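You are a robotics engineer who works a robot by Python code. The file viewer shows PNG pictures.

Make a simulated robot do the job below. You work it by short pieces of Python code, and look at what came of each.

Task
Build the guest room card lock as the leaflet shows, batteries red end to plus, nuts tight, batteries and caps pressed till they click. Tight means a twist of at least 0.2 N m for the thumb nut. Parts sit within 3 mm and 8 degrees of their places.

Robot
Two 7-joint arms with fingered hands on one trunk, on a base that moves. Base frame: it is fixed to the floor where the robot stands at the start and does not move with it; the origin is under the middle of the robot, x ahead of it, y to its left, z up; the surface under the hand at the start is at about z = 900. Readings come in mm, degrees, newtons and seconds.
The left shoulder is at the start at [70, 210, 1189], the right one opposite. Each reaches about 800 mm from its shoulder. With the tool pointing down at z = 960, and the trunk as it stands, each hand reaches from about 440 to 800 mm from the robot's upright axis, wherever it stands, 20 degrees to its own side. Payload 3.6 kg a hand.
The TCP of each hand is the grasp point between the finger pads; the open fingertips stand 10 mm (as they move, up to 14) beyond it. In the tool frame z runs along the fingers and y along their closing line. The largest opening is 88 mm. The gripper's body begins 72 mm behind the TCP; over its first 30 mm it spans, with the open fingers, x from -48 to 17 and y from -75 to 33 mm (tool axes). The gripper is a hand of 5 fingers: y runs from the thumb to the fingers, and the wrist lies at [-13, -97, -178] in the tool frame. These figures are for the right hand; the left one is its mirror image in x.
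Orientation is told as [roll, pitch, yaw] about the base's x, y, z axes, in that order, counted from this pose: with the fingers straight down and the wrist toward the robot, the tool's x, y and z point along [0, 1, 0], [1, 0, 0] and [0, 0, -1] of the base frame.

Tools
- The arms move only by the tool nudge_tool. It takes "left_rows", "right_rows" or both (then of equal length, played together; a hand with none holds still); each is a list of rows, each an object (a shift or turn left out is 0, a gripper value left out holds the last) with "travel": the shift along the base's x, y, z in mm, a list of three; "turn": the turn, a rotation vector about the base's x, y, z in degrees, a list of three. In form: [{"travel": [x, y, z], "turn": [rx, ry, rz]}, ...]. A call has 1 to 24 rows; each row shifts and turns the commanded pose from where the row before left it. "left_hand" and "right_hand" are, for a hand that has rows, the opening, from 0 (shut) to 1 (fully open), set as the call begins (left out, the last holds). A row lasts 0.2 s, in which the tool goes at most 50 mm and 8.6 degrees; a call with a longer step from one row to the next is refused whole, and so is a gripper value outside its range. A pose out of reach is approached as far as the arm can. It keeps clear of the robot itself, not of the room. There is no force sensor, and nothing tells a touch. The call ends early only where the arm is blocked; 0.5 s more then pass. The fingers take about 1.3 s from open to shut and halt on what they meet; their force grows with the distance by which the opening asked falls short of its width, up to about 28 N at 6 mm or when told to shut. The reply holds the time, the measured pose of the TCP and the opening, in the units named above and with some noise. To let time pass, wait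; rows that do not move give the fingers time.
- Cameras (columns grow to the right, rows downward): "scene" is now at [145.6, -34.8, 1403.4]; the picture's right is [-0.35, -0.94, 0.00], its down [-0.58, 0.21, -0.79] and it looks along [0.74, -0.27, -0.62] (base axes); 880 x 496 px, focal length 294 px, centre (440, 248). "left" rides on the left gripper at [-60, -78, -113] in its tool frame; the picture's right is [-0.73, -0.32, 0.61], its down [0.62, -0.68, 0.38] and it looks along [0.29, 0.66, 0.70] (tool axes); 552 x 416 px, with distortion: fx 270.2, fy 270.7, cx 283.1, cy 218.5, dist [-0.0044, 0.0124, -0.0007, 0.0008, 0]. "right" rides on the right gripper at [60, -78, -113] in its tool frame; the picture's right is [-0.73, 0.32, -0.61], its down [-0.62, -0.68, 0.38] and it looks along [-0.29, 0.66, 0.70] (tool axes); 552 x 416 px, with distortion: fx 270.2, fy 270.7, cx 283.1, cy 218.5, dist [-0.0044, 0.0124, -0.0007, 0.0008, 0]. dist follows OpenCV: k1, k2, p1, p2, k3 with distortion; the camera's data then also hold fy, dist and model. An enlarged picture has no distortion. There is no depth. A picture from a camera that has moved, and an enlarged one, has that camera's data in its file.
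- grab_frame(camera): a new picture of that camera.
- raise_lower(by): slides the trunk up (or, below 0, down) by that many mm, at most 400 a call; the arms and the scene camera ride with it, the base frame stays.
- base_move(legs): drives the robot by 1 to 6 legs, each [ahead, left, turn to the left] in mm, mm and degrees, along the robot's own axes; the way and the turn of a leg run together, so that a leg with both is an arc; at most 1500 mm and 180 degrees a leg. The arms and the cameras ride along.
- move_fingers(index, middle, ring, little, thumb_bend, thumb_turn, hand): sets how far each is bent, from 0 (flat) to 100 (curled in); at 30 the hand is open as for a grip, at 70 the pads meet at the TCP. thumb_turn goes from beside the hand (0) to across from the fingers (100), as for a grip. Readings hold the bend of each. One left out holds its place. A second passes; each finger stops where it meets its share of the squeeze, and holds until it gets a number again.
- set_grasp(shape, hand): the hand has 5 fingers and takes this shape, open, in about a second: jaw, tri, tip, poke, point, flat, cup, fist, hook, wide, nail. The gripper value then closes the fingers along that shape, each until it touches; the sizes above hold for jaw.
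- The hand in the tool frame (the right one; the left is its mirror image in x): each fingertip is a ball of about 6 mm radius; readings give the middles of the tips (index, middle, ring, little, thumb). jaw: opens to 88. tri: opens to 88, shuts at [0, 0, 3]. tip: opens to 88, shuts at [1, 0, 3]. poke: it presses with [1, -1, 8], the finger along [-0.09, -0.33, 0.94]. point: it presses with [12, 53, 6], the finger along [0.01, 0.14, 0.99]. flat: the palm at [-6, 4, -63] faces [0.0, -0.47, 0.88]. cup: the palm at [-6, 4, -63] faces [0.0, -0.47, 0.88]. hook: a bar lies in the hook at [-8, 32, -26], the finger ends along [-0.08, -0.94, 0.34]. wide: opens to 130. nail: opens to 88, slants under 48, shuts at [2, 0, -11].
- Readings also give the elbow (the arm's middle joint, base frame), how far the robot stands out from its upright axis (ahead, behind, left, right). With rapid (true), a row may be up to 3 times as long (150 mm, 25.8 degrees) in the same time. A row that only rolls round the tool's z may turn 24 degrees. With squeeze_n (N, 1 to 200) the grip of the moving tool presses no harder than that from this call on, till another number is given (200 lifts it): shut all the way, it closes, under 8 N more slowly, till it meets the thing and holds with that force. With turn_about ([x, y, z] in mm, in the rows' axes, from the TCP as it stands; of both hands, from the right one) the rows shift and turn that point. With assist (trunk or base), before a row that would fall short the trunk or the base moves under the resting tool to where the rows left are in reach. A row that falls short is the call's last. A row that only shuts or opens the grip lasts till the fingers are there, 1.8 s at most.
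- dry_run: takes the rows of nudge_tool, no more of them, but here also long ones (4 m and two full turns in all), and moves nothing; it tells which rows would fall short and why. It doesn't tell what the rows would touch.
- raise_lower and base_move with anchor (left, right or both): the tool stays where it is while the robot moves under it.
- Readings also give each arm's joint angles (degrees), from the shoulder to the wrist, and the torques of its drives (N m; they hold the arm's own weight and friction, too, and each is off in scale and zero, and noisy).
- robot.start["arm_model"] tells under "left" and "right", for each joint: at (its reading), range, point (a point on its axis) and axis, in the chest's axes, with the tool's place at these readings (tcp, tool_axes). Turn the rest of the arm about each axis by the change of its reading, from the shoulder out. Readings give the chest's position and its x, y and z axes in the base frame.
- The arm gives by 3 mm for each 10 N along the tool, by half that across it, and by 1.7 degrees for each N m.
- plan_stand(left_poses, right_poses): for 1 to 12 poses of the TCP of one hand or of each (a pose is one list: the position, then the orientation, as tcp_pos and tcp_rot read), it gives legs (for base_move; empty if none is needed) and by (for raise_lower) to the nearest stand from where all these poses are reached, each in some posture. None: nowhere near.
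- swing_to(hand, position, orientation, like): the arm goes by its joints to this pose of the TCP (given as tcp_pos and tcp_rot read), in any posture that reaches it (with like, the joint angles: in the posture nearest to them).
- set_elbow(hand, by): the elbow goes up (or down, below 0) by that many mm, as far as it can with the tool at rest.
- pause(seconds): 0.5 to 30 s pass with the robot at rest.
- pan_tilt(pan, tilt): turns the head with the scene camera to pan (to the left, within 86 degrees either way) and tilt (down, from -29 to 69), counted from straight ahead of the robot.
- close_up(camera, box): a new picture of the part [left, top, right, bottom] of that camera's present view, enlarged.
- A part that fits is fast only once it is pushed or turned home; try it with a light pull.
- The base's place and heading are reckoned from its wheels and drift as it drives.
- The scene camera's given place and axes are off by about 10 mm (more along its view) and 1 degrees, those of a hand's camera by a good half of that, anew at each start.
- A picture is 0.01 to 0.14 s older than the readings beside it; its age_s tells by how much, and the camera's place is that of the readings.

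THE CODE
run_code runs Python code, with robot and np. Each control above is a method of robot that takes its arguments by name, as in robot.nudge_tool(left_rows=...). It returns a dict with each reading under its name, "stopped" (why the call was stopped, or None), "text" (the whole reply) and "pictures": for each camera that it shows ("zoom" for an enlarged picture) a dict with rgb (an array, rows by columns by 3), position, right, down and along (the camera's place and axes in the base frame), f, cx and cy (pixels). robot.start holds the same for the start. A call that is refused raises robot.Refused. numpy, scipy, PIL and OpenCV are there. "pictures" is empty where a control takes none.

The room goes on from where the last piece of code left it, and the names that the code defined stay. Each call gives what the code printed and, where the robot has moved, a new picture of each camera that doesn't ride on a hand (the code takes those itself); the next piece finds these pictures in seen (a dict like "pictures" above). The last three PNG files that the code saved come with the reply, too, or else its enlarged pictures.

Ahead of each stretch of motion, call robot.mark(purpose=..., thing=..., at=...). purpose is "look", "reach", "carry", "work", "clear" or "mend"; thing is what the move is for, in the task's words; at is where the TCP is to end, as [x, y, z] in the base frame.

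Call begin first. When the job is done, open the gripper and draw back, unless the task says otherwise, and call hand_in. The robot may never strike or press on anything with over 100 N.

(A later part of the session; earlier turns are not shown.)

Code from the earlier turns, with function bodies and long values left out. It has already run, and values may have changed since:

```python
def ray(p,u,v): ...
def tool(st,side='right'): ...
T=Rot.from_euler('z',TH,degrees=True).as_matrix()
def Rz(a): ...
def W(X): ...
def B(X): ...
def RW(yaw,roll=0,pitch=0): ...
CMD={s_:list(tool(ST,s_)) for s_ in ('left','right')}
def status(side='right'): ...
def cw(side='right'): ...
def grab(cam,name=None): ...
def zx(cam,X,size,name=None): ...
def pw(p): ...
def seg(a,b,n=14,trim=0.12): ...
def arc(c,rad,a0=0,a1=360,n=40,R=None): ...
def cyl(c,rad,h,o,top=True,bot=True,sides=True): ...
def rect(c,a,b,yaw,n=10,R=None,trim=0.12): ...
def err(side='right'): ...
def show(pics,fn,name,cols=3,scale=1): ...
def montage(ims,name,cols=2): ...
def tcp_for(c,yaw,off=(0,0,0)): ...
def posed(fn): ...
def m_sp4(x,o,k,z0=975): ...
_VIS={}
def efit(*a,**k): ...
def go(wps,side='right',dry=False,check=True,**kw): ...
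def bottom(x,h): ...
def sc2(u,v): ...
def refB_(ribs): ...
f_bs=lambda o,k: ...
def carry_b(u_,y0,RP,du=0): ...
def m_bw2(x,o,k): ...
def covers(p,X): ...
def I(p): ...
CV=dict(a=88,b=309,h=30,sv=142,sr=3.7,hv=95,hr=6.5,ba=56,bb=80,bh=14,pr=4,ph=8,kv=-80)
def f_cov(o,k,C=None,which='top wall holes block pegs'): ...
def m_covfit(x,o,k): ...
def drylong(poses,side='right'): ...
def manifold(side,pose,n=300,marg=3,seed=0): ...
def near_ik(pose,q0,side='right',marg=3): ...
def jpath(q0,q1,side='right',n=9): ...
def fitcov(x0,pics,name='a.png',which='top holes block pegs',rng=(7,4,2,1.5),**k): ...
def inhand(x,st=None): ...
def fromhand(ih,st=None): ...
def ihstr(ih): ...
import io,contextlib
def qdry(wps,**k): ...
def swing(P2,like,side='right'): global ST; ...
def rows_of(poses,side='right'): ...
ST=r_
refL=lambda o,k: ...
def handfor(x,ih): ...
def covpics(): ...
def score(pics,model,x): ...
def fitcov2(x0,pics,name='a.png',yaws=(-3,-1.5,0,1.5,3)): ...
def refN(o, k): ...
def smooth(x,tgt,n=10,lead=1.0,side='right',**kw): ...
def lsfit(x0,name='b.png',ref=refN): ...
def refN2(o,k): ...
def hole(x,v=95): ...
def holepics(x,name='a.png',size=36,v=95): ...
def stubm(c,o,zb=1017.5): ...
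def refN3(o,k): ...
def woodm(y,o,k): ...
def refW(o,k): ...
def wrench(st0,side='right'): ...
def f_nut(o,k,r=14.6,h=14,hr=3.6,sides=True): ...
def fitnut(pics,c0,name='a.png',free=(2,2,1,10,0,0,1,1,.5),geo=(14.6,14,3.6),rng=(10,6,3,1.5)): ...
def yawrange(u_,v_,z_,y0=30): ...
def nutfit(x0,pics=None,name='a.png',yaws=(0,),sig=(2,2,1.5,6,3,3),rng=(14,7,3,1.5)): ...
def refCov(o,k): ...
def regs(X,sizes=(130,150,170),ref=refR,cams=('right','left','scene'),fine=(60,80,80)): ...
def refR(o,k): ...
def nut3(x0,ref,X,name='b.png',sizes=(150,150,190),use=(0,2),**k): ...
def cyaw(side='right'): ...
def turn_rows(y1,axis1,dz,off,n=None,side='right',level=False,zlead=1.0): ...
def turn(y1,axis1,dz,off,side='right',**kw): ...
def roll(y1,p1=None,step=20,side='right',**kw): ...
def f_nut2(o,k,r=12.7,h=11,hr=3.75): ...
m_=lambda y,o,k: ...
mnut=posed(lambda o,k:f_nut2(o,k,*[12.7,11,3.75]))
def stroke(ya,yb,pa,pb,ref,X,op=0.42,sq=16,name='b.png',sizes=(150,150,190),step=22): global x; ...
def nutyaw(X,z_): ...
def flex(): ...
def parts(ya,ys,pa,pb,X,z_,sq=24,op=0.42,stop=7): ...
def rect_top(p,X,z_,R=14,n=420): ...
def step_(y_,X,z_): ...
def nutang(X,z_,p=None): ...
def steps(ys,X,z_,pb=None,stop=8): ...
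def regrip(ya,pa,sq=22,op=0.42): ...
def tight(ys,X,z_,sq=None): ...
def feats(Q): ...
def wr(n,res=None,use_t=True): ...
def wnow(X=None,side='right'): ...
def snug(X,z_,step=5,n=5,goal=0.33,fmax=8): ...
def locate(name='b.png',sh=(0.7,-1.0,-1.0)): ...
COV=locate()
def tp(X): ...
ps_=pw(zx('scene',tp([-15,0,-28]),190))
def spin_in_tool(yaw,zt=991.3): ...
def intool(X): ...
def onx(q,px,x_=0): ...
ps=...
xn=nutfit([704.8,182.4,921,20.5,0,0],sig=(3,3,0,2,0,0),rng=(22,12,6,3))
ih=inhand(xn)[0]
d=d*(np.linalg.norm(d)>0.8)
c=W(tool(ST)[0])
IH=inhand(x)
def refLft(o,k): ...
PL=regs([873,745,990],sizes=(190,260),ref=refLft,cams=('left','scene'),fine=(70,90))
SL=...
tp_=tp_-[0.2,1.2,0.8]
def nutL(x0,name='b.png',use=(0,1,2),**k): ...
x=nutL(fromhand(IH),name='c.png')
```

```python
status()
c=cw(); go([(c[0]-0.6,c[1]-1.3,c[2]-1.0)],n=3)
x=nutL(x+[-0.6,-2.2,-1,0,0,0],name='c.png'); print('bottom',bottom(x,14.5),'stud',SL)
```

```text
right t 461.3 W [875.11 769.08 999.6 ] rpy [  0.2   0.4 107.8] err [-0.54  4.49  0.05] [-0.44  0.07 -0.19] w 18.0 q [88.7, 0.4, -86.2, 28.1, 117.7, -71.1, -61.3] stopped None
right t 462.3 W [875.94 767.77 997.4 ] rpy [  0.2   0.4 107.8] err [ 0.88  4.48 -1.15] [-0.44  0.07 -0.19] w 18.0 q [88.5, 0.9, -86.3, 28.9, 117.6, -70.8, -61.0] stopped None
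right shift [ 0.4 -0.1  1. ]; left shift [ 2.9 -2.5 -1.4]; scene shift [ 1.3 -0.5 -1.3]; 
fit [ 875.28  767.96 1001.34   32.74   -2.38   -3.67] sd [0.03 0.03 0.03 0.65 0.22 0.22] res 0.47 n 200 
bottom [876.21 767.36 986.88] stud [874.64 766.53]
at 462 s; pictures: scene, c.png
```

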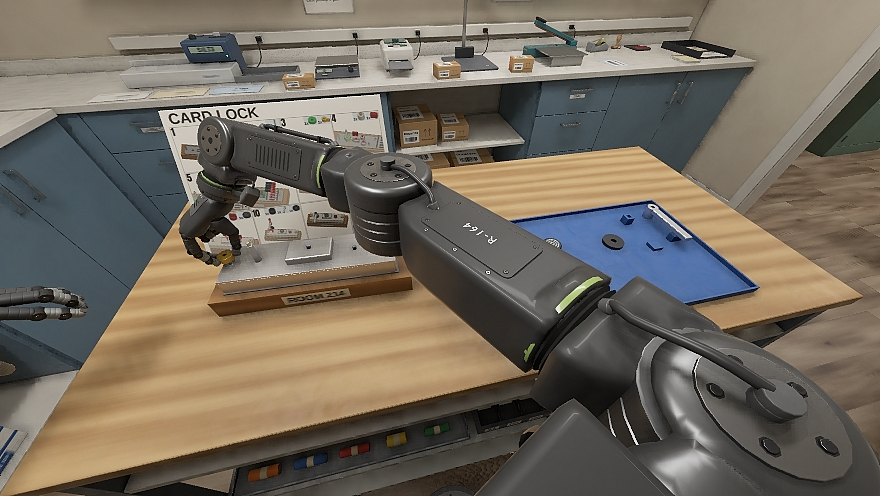

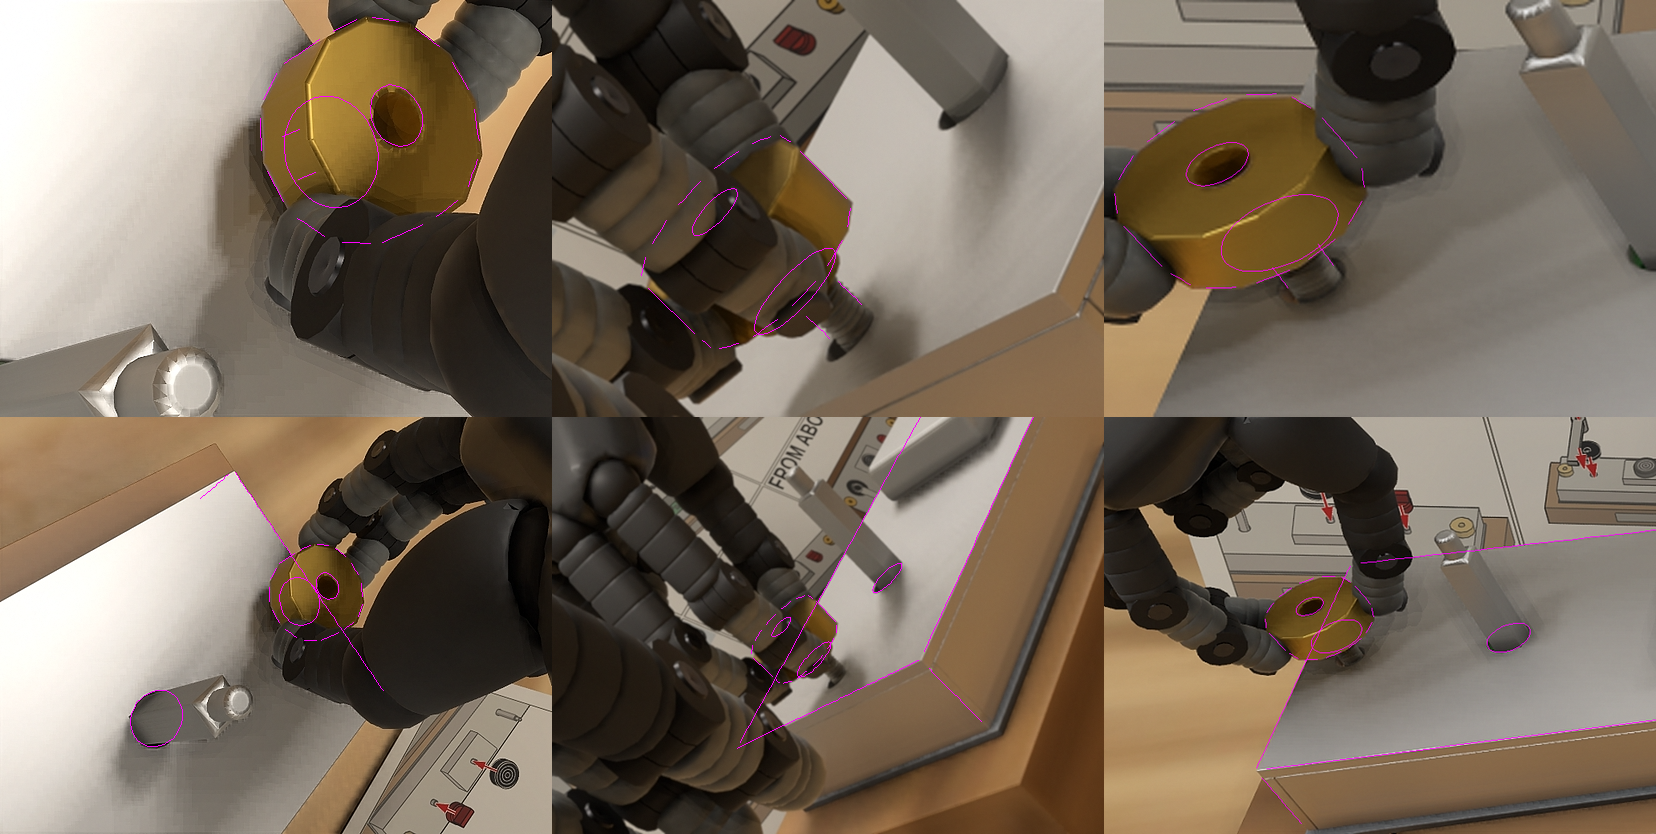

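```python
xm=np.array([875.25,768.0,1001.4,35,0,0]); w0=wnow(); print(w0)
smooth(xm,[SL[0],SL[1],996.2,35,0,0],n=7,lead=0.35); print('F',wnow(),ST['right_fingertips'])
def nutL(x0,name='b.png',use=(0,1,2),tilt=0.3,**k):
    P3=regs([SL[0],SL[1]-6,990],sizes=(170,170,230),ref=refLft,fine=(60,64,84))
    x=nutfit(x0,pics=[P3[i] for i in use],sig=(2,2,1.5,6,tilt,tilt),rng=(12,6,3,1.5),name=None,**k)
    _VIS.clear(); show(P3+[p_['_wide'] for p_ in P3],lambda o,k:mnut(x,o,k)+(refLft(o,k) if k>2 else []),name,3); return x
x=nutL([SL[0],SL[1],996.6,35,0,0],name='c.png',tilt=0); print('stud',SL,'in hand',inhand(x)[0].round(2))
```

```text
[ 0.28 -0.83  1.39  0.01]
right t 464.4 W [874.2  766.61 991.9 ] rpy [  0.2   0.4 107.9] err [-0.24  4.78 -1.45] [-0.44  0.07 -0.09] w 19.5 q [88.0, 1.6, -86.3, 30.2, 117.3, -70.2, -60.7] stopped None
F [-2.63 -0.81  0.48  0.12] [[7.5, 14.8, 2.8], [-7.0, 13.5, 3.5], [-21.1, -4.1, -54.2], [-31.6, -5.1, -60.3], [0.4, -15.5, 1.7]]
right shift [ 1.4 -0.3  1.7]; left shift [ 2.8 -2.5 -1.4]; scene shift [ 1.  -0.6 -1. ]; 
fit [874.43 766.49 996.61  33.24   0.     0.  ] sd [0.02 0.02 0.02 0.58 0.   0.  ] res 0.3 n 207 
stud [874.64 766.53] in hand [-0.16 -0.22 -4.71]
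at 464 s; pictures: scene, c.png
```

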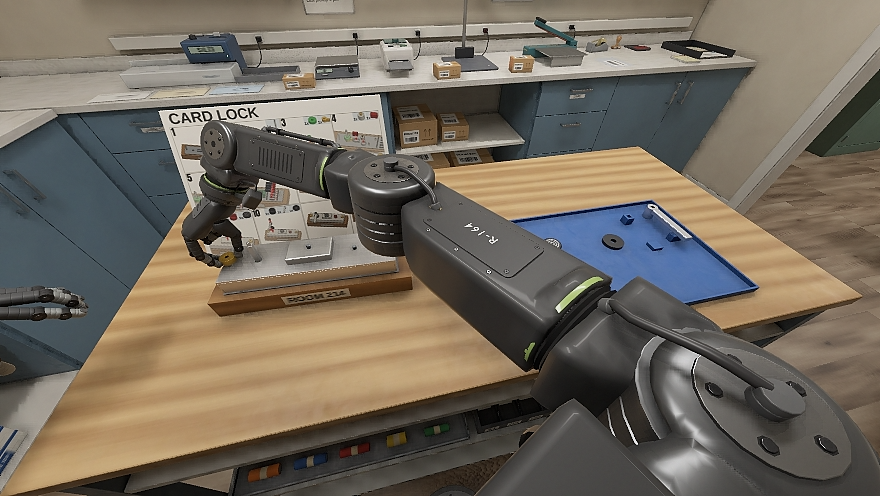

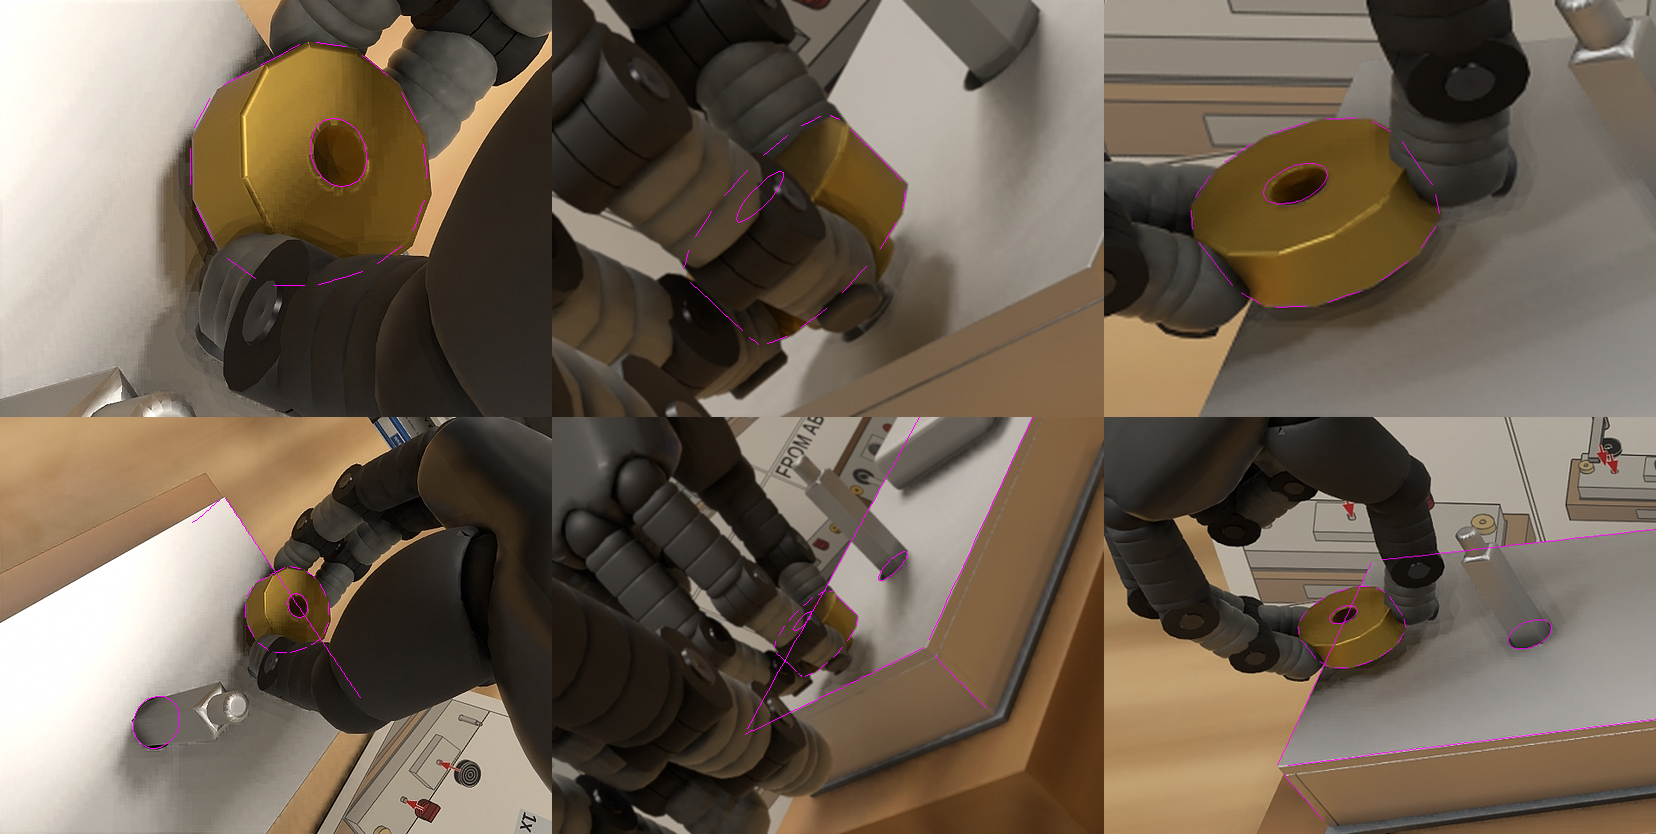

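```python
robot.mark(purpose="work",thing="the second thumb nut",at=B([874.6,766,991]).tolist())
c=cw(); print(c); TAB=[(108,c.copy())]
for y_,dv,dz in ((80,1.6,-0.9),(45,1.1,-0.4),(5,0.6,-0.3)):
    c=cw(); roll(y_,c+[0,dv,dz],step=14); w_=wnow(); ih=inhand(nutfit([SL[0],SL[1],996.4,33+y_-108,0,0],sig=(3,3,0,6,0,0),name=None,yaws=(-8,0,8)))[0]
    print(y_,cw(),'err',err(),'F',w_,'ih',ih.round(2),[ST['right_fingertips'][i] for i in (0,1,4)],'J4',ST['right_joint angles'][3]); TAB.append((y_,cw()))
    if np.hypot(*w_[:2])>7: break
X=[872,722,1020]; montage([I(zx('scene',X,130)),I(zx('left',X,110)),I(grab('right'))],'a.png',3)
```

```text
[874.44 761.82 993.35]
fit [873.68 766.85 996.4    4.58   0.     0.  ] sd [0.03 0.03 0.   0.72 0.   0.  ] res 0.42 n 72 
80 [874.44 763.42 992.45] err [-0.35  3.88  0.25] F [-0.97 -3.17  2.25  0.1 ] ih [ 0.35 -0.53 -3.7 ] [[7.2, 14.3, 2.7], [-7.2, 12.7, 2.3], [-0.3, -17.6, 1.7]] J4 58.2
fit [873.04 766.84 996.4  -24.12   0.     0.  ] sd [0.03 0.02 0.   0.71 0.   0.  ] res 0.23 n 68 
45 [874.44 764.52 992.05] err [-0.75  3.08  0.55] F [-1.45 -3.73  1.24  0.08] ih [-0.08 -0.99 -3.8 ] [[8.2, 13.6, 3.3], [-8.7, 14.6, 3.3], [-1.2, -17.8, 2.0]] J4 70.1
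fit [873.79 767.17 996.4  -65.67   0.     0.  ] sd [0.03 0.02 0.   0.72 0.   0.  ] res 0.25 n 71 
5 [874.44 765.12 991.75] err [-0.47  2.56  0.65] F [-3.64 -6.63  2.77  0.11] ih [-0.49 -0.23 -4.  ] [[7.8, 13.6, 2.6], [-8.7, 14.6, 3.3], [-0.4, -17.1, 1.5]] J4 62.3
at 469 s; pictures: scene, a.png
```

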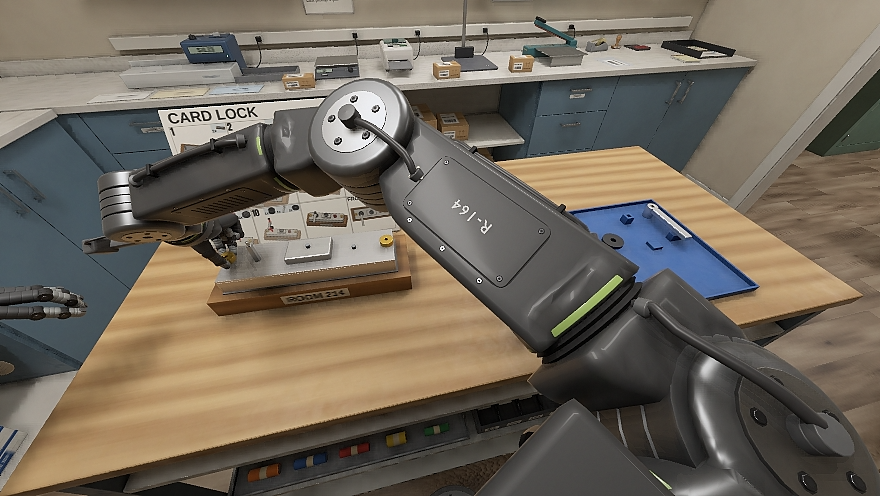

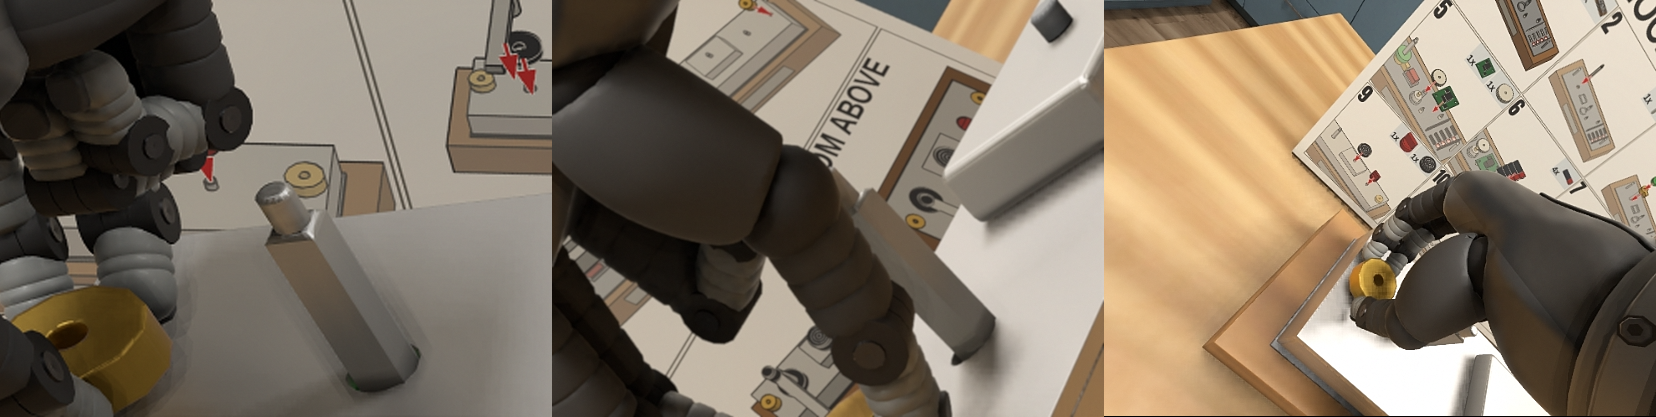

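```python
s_now=dict(pw(zx('scene',X,130))); s_now['position']=s_now['position']+[1,-.6,-1]
def ray_tool(q,px,st):
    p_,R_=tool(st); Rw=T.T@R_; o,d=ray(q,*px); return (o-W(p_))@Rw,(d/np.linalg.norm(d))@Rw
def tri2(rs):
    A=sum(np.eye(3)-np.outer(d,d) for o,d in rs); b=sum((np.eye(3)-np.outer(d,d))@o for o,d in rs); X_=np.linalg.solve(A,b); return X_.round(1),[round(float(np.linalg.norm((np.eye(3)-np.outer(d,d))@(X_-o))),1) for o,d in rs]
st_old=ps_['_st']
for nm,a,b in (('PIP',(860,282),(233,119)),('DIP',(785,328),(152,146))):
    print(nm,tri2([ray_tool(ps_,(a[0]/1.5,a[1]/1.5),st_old),ray_tool(s_now,sc2(*b),ST)]))
print('stub top in tool',intool([872.04,719.63,1024.4]).round(1))
for y_ in (-25,-20,-15,-10): print(y_,((T.T@RW(y_)).T@[-2.5,-47,1024.4-993]).round(1))
```

```text
PIP (array([-46.1,   1. , -44.7]), [1.2, 1.2])
DIP (array([-42.1, -21.6, -56.6]), [0.9, 0.9])
stub top in tool [-47.7  -5.8 -32.1]
-25 [-43.7  17.6 -31.4]
-20 [-45.   13.7 -31.4]
-15 [-46.    9.7 -31.4]
-10 [-46.7   5.7 -31.4]
at 469 s; pictures: 1758_zoom.png
```

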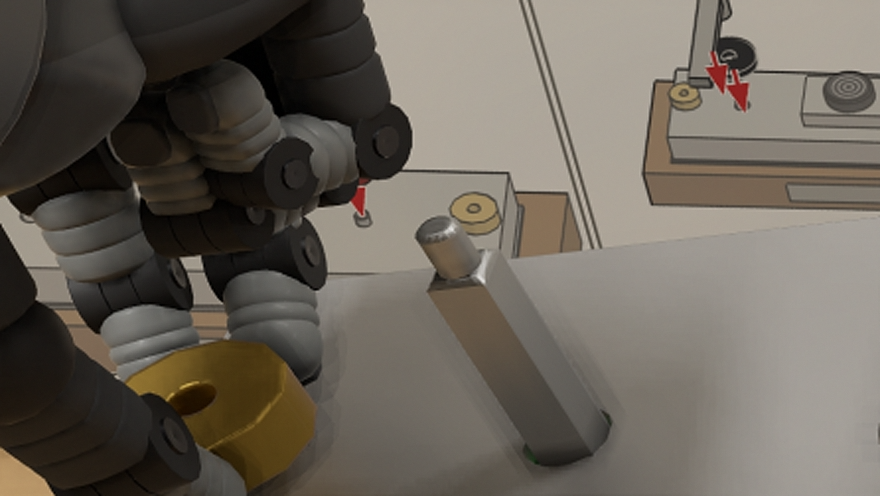

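```python
TOT=103; ZN=996.33; HL=[]
def pL(yaw,top): 
    return (np.interp(yaw,[0,109],[873.8,874.4]),np.interp(yaw,[0,45,80,109],[763.8,763.5,762.7,761.7]),top-3.2+np.interp(yaw,[0,109],[-1.5,-0.1]))
def regripL(sq=13,ya=109):
    go([tuple(cw())],hand=0.36,quiet=True); roll(ya,pL(ya,ZN),step=23); w_=wnow(); go([tuple(cw())],hand=0,sq=sq,quiet=True); return w_
def strokeL(yb=1):
    global TOT,ZN,x
    w0=regripL(); w1=wnow(); roll(yb,pL(yb,ZN-0.3),step=20); TOT+=109-yb; w_=wnow(SL)
    with contextlib.redirect_stdout(io.StringIO()): x=nutL([SL[0],SL[1],ZN-0.3,0,0,0],name='c.png',tilt=0,yaws=(0,10,20),use=(0,1,2))
    ZN=0.5*(ZN-0.3)+0.5*x[2]; HL.append((TOT,x[2])); print(TOT,'top',x[:3].round(2),'open',w0[:3],'shut',w1[:3],'end',w_,'flex',round(flex(),1),'w',ST['right_gripper_width'],'t',ST['clock'])
    return w_[3]<0.2 and np.hypot(*w_[:2])<9 and ST['right_gripper_width']>13 and np.hypot(*(x[:2]-SL))<1.5
for i in range(3):
    if not strokeL(): break
```

```text
211 top [873.83 766.71 995.98] open [-0.24 -0.35  1.25] shut [1.99 2.51 1.62] end [0.27 1.15 3.46 0.08] flex 2.5 w 19.1 t 477.5
319 top [874.66 766.52 995.56] open [ 0.06 -0.01  1.27] shut [2.   2.91 1.49] end [-0.77 -1.71  3.07  0.13] flex 0.8 w 20.0 t 486.4
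427 top [874.32 766.4  995.43] open [-0.25 -0.88  2.46] shut [-0.6  -0.17 -0.47] end [-2.04  5.72  3.61  0.12] flex -0.9 w 20.6 t 495.6
at 496 s; pictures: scene, c.png
```

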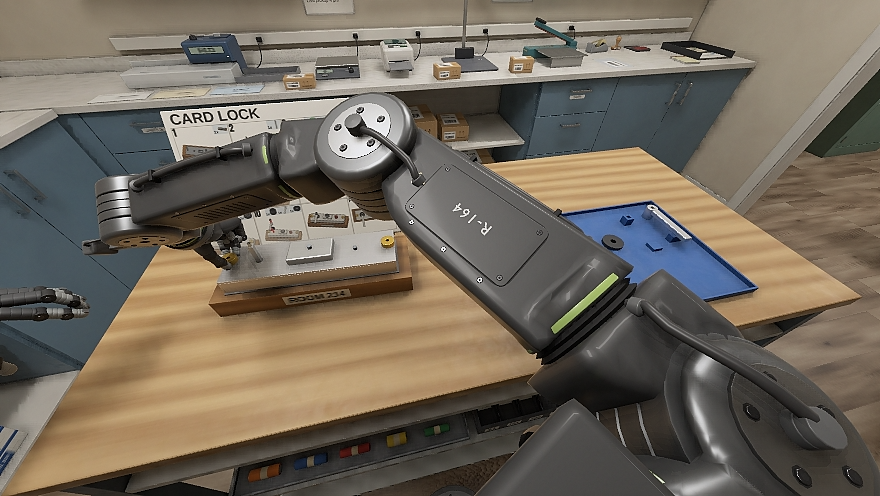

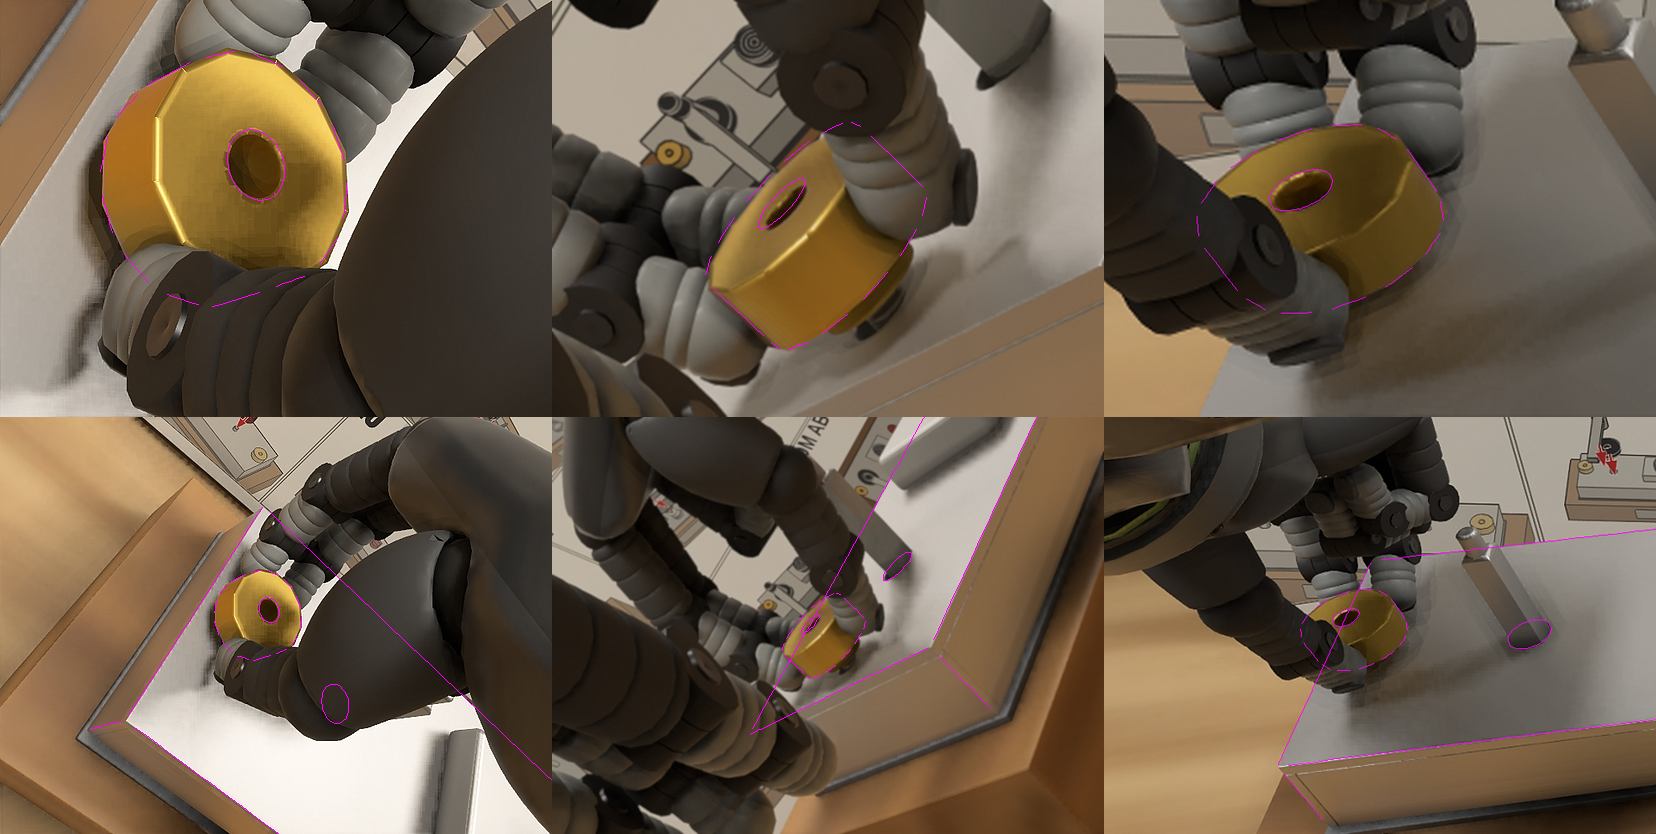

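```python
for i in range(8):
    if not strokeL() or ZN<993.05: break
print(ZN); print(locate(sh=(1.0,-0.6,-1.0))-COV)
```

```text
535 top [874.77 766.51 994.96] open [-0.21 -0.82  2.35] shut [-0.06  2.33  0.68] end [0.91 2.05 1.72 0.11] flex 1.3 w 19.7 t 504.8
643 top [874.31 766.22 994.93] open [-0.22 -0.54  2.09] shut [1.82 0.79 1.06] end [-3.92 -2.89  1.9   0.09] flex 0.7 w 17.2 t 512.9
751 top [874.73 766.52 994.24] open [ 0.57 -0.39  1.08] shut [ 0.43  1.62 -1.07] end [ 2.21 -1.93  2.48  0.11] flex -0.6 w 18.0 t 520.8
859 top [874.47 766.48 994.06] open [ 0.1  -0.02  1.21] shut [0.05 1.78 1.45] end [-1.92 -8.89  0.2   0.09] flex 4.5 w 16.9 t 528.8
994.0732254470188
fit [868.3  626.06 978.1   -3.13   0.     0.  ] sd [0.07 0.05 0.   0.05 0.   0.  ] res 0.25 n 362 
[ 0.38  0.38  0.   -0.02  0.    0.  ]
at 529 s; pictures: scene, c.png, b.png
```

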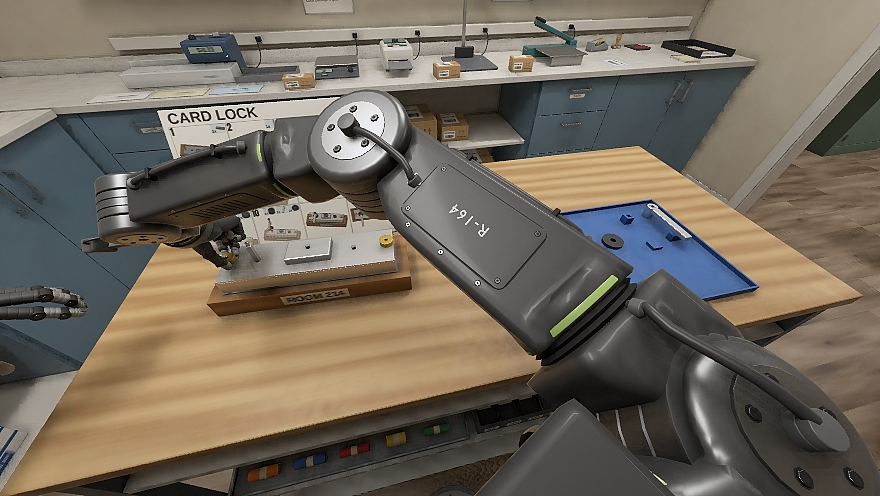

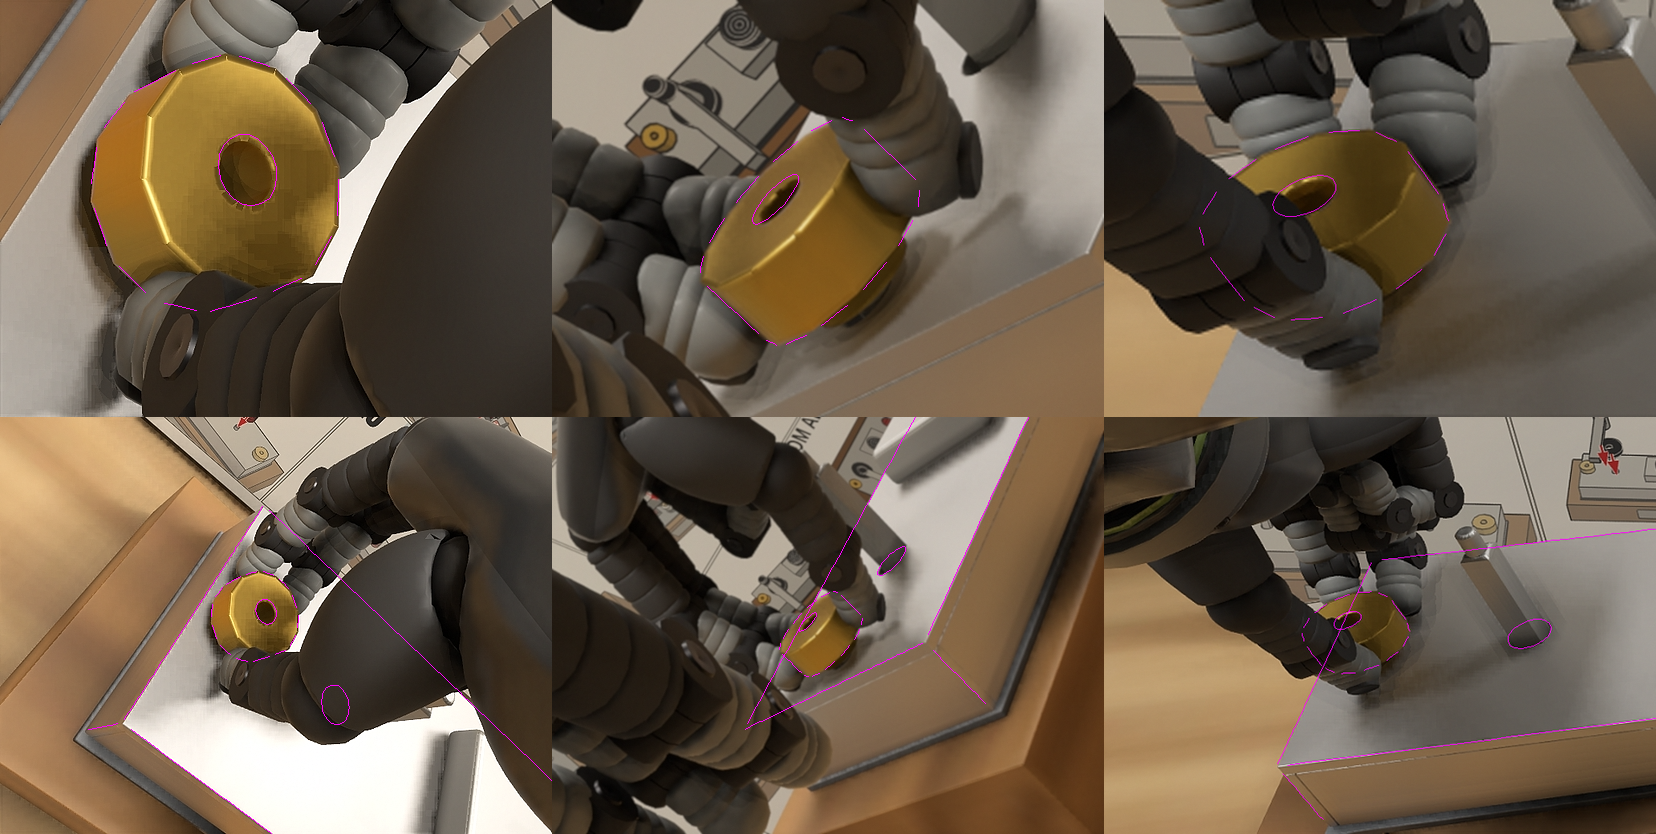

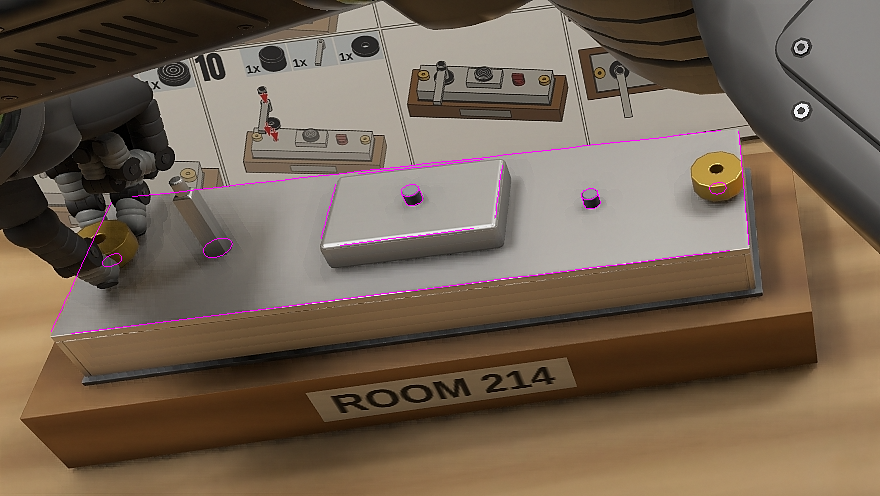

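```python
for i in range(4):
    ok=strokeL(yb=2)
    if not ok or ZN<993.05: break
print(ZN,np.polyfit([h[0] for h in HL],[h[1] for h in HL],1)*[360,1]); print(nutang(SL,ZN)[:2])
```

```text
966 top [874.83 766.48 993.65] open [ 0.28 -0.75  0.35] shut [ 2.47 -1.27  1.61] end [ 3.7  -1.55  3.18  0.1 ] flex 3.4 w 20.1 t 536.3
1073 top [874.78 766.45 993.48] open [ 0.38 -1.31  2.28] shut [ 0.38 -2.47  0.95] end [ 2.64 -1.5   4.34  0.08] flex 3.2 w 15.4 t 545.2
1180 top [874.83 766.52 993.25] open [0.25 0.03 1.07] shut [ 2.94 -2.37  1.33] end [ -0.96 -11.84   3.43   0.07] flex 5.5 w 18.7 t 553.3
993.1979917177086 [ -1.04 996.57]
(np.float64(5.5), np.float64(0.26))
at 553 s; pictures: scene, c.png
```

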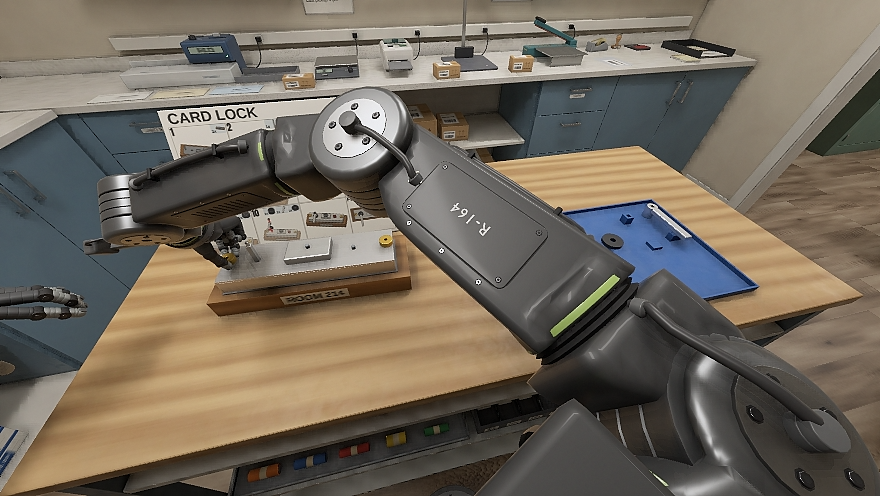

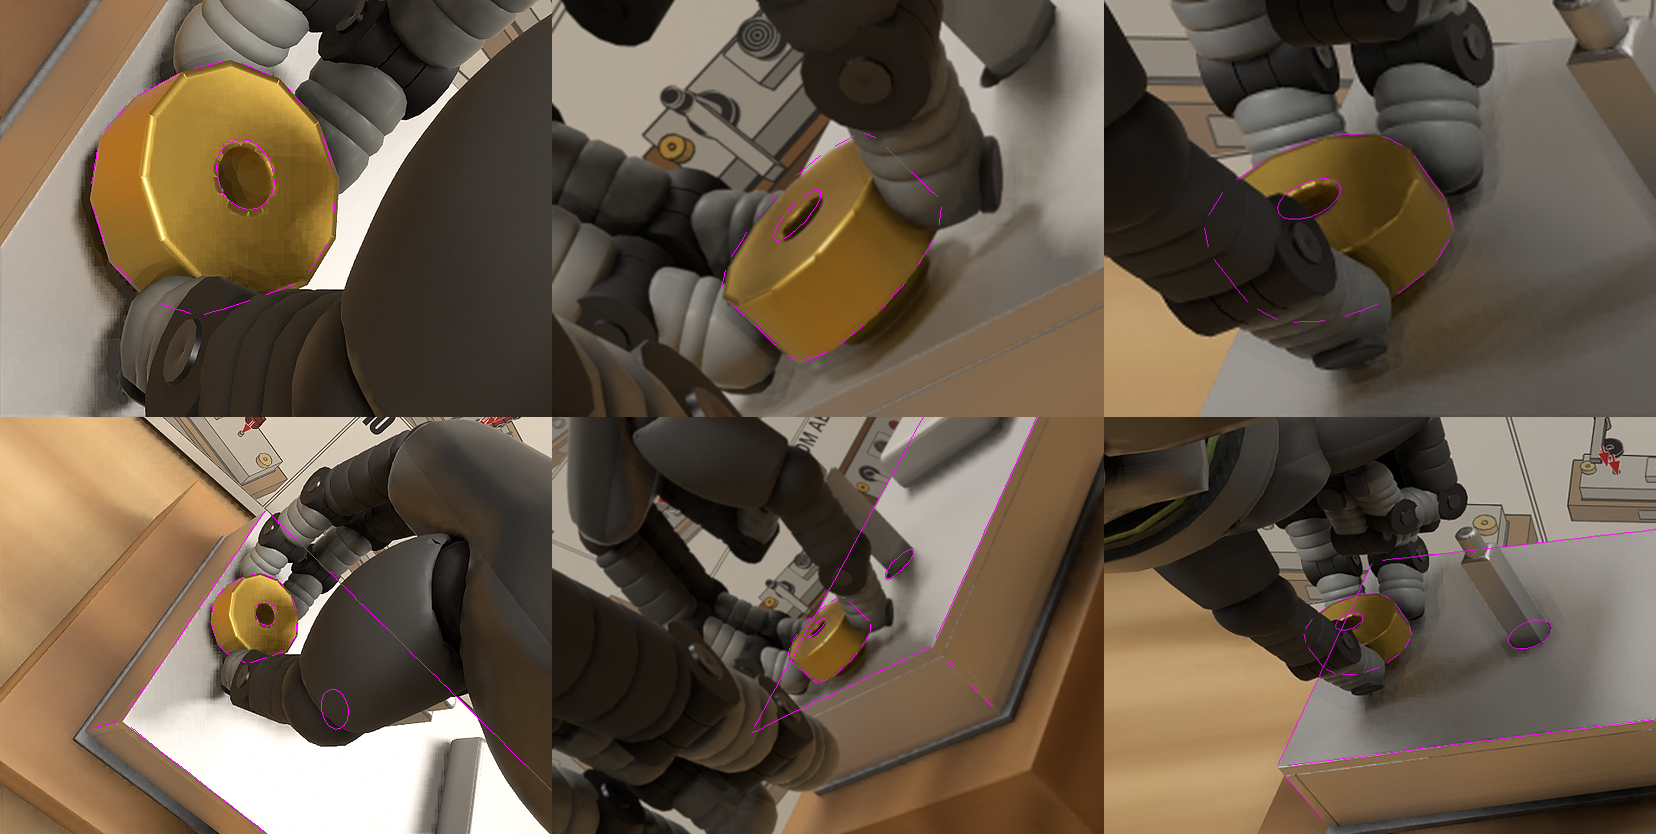

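```python
def regripA(sq=16,hand=0.15):
    a,s,p_=nutang(SL,ZN); go([tuple(cw())],hand=0.36,quiet=True); a,s,p_=nutang(SL,ZN); ya=(a+15.3-82)%30+82
    roll(ya,pL(ya,ZN-0.3),step=23); w0=wnow()
    xn=nutfit([SL[0],SL[1],ZN,a,0,0],sig=(3,3,0,0,0,0),name=None); ih=inhand(xn)[0]; d=(T.T@CMD['right'][1])@np.r_[ih[:2]-[0.0,0.2],0]; d=np.clip(d*0.6,-1,1); c=cw()
    go([(c[0]+d[0],c[1]+d[1],c[2])],hand=hand,sq=sq,quiet=True); print('regrip at',round(ya,1),'nut',a,s,'ih',ih.round(1),'open',w0,'shut',wnow(SL),'w',ST['right_gripper_width'],'flex',round(flex(),1)); return d
def partL(ys,d=np.zeros(3),tmax=0.19):
    global TOT,ZN
    a0,s,p_=nutang(SL,ZN); ims=[]
    for y_ in ys:
        yp=cyaw()
        if y_>yp-2: continue
        w_=wnow(); c=cw(); dp=np.array(pL(y_,ZN-0.3-(yp-y_)/360))-np.array(pL(yp,ZN-0.3)); corr_=np.r_[np.clip(w_[:2]*0.12,-.6,.6),0]
        roll(y_,c+dp+corr_,step=16); TOT+=yp-y_; ZN-=(yp-y_)/360; w_=wnow(SL); a1,s,p_=nutang(SL,ZN); ims.append(rect_top(p_,SL,ZN))
        print(round(TOT),'hand',round(y_,1),'nut',a1,s,'lag',round((a1-(a0+y_-yp)+10)%30-10,1),'flex',round(flex(),1),'F,T',w_,'w',ST['right_gripper_width']); a0=a1
        if w_[3]>tmax or np.hypot(*w_[:2])>9 or s>2.5: break
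    if ims: montage(ims,'a.png',4)
    return not (w_[3]>tmax or np.hypot(*w_[:2])>9 or s>2.5)
d=regripA(sq=14)
if partL([55,3]):
    d=regripA(sq=18); partL([62,33,4])
x=nutL([SL[0],SL[1],ZN,0,0,0],name='c.png',tilt=0,yaws=(0,10,20)); print(ZN)
```

```text
fit [873.14 764.73 993.2    6.5    0.     0.  ] sd [0.02 0.03 0.   0.   0.   0.  ] res 0.34 n 89 
regrip at 111.8 nut 6.5 1.59 ih [ 2.4 -1.5 -5.2] open [ 0.24 -0.42  2.33 -0.04] shut [ 1.75 -1.74  2.38  0.11] w 21.3 flex -0.2
1237 hand 55 nut 13.5 0.26 lag 3.3 flex 4.2 F,T [ 2.17 -2.04 -0.05  0.08] w 20.0
1289 hand 3 nut 20.0 0.26 lag -1.5 flex 0.8 F,T [ 1.79 -3.19  2.92  0.05] w 18.9
fit [873.04 767.23 992.9   19.5    0.     0.  ] sd [0.03 0.04 0.   0.   0.   0.  ] res 0.62 n 71 
regrip at 94.8 nut 19.5 0.31 ih [-1.  -1.1 -5.3] open [ 0.53 -0.31  0.49  0.02] shut [-2.12 -1.   -0.5  -0.02] w 18.8 flex 1.1
1322 hand 62 nut 20.5 0.2 lag 3.3 flex 5.9 F,T [-1.61  1.02  0.16  0.03] w 16.9
1351 hand 33 nut 21.0 0.23 lag -0.5 flex 1.4 F,T [ 3.08 -2.62 -0.17  0.07] w 16.8
1380 hand 4 nut 19.0 0.22 lag -3.0 flex -3.4 F,T [ 1.89 -4.11  5.19  0.11] w 16.9
right shift [ 0.  -0.5  0.4]; left shift [ 1.6 -0.3  0.5]; scene shift [ 0.8 -0.6 -0.9]; 
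fit [874.93 766.49 992.55  19.88   0.     0.  ] sd [0.03 0.02 0.02 0.48 0.   0.  ] res 0.32 n 201 
992.6435472732622
at 570 s; pictures: scene, a.png, c.png
```

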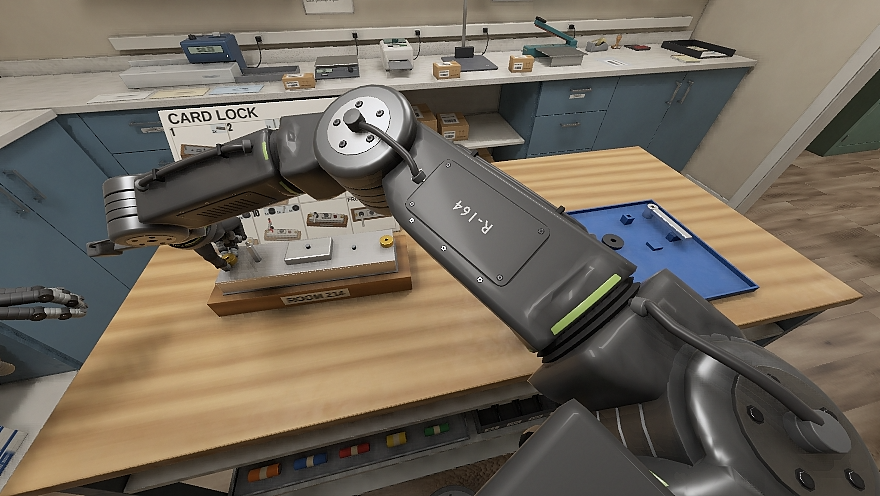

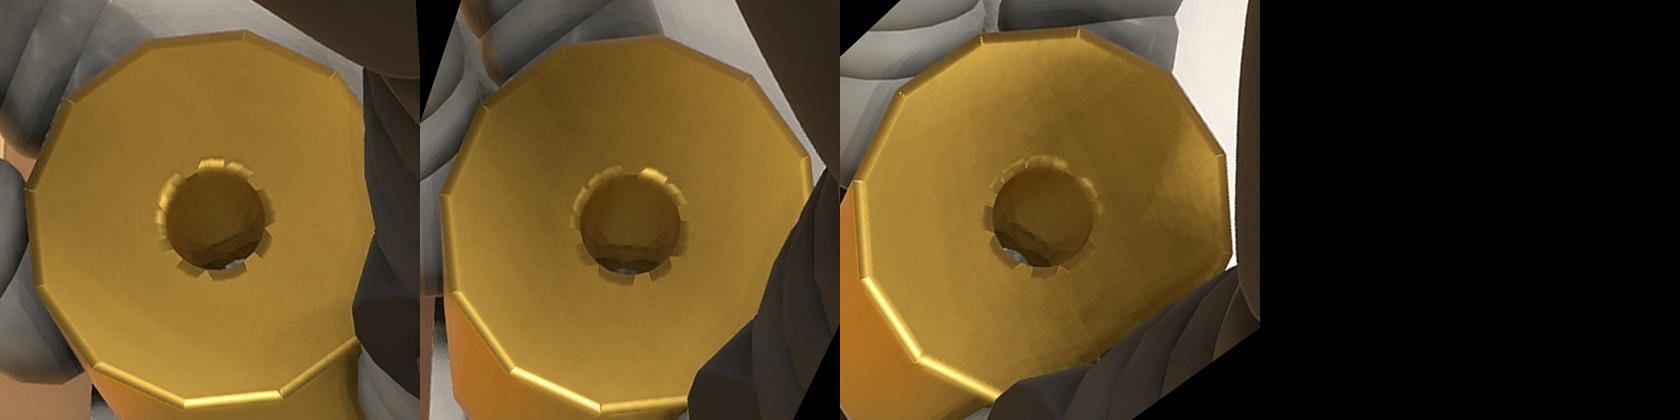

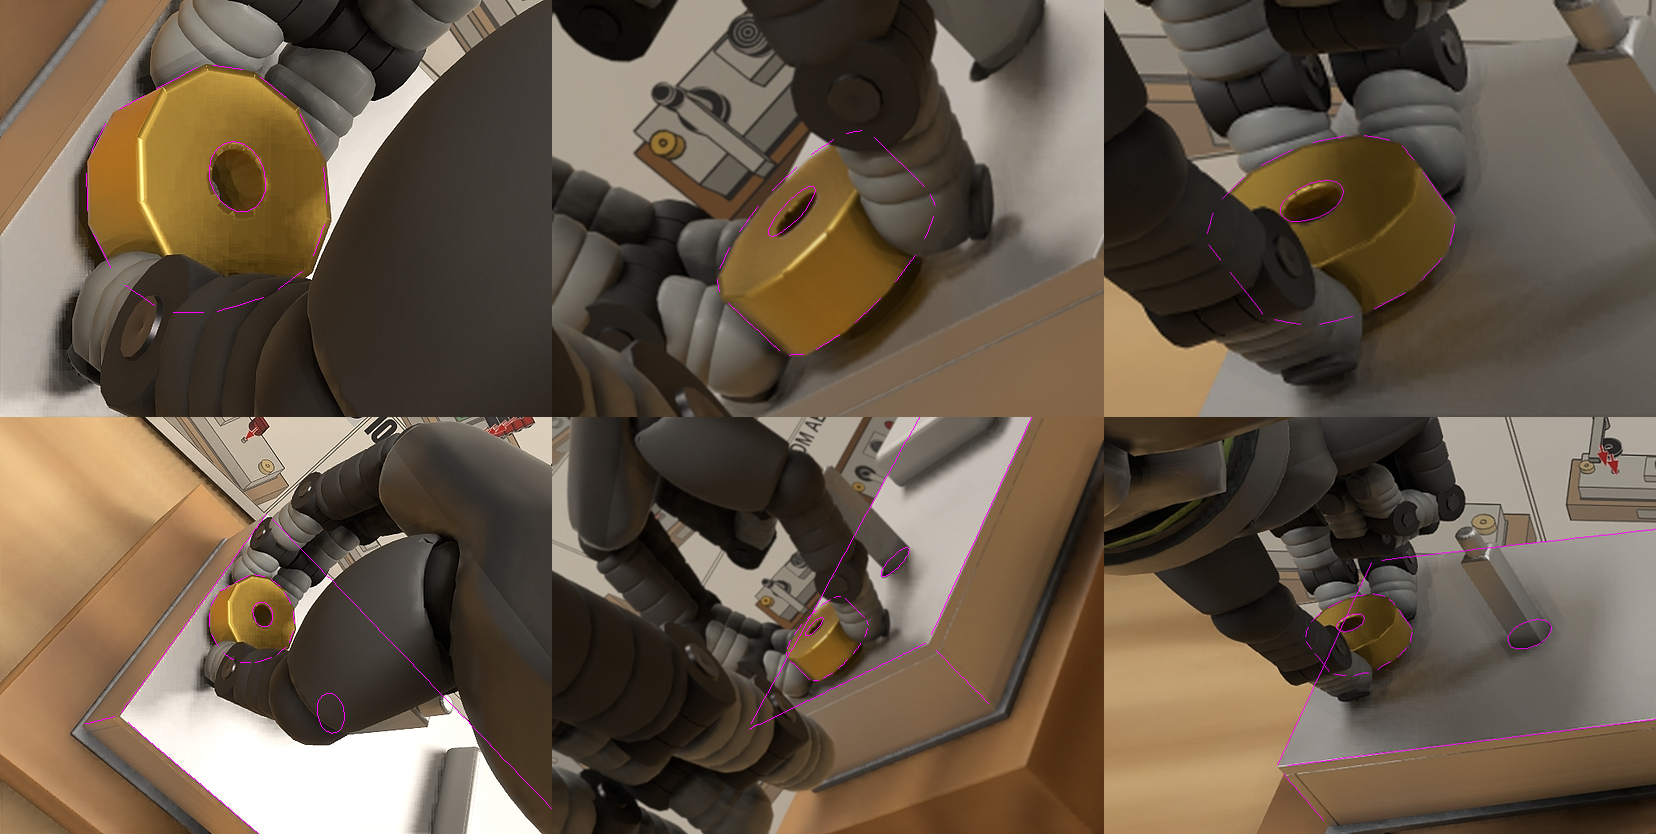

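```python
d=regripA(sq=22); y0=cyaw(); partL([y0-18*i for i in range(1,6)],tmax=0.16)
```

```text
fit [874.04 766.61 992.64  19.5    0.     0.  ] sd [0.04 0.03 0.   0.   0.   0.  ] res 0.38 n 48 
regrip at 94.8 nut 19.5 1.37 ih [-0.7 -0.8 -4.8] open [ 0.49 -0.56  0.77 -0.06] shut [-1.23 -2.73 -1.36 -0.01] w 16.9 flex -1.4
1398 hand 76.8 nut 3.0 0.28 lag 2.5 flex -1.3 F,T [-0.04  0.61 -3.26 -0.  ] w 17.5
1416 hand 58.8 nut 16.0 0.27 lag 1.0 flex -1.3 F,T [-0.99 -2.01 -4.55  0.05] w 16.5
1434 hand 40.8 nut 0.0 0.26 lag 2.0 flex 3.0 F,T [ 2.87 -0.47 -2.68  0.11] w 17.1
1452 hand 22.8 nut 8.0 0.31 lag -4.0 flex 0.7 F,T [ 1.25 -3.91 -1.07  0.1 ] w 17.2
1470 hand 4.8 nut 18.5 0.34 lag -1.5 flex 0.4 F,T [ 0.71 -1.81 -0.69  0.1 ] w 17.6
at 582 s; pictures: scene, a.png
```

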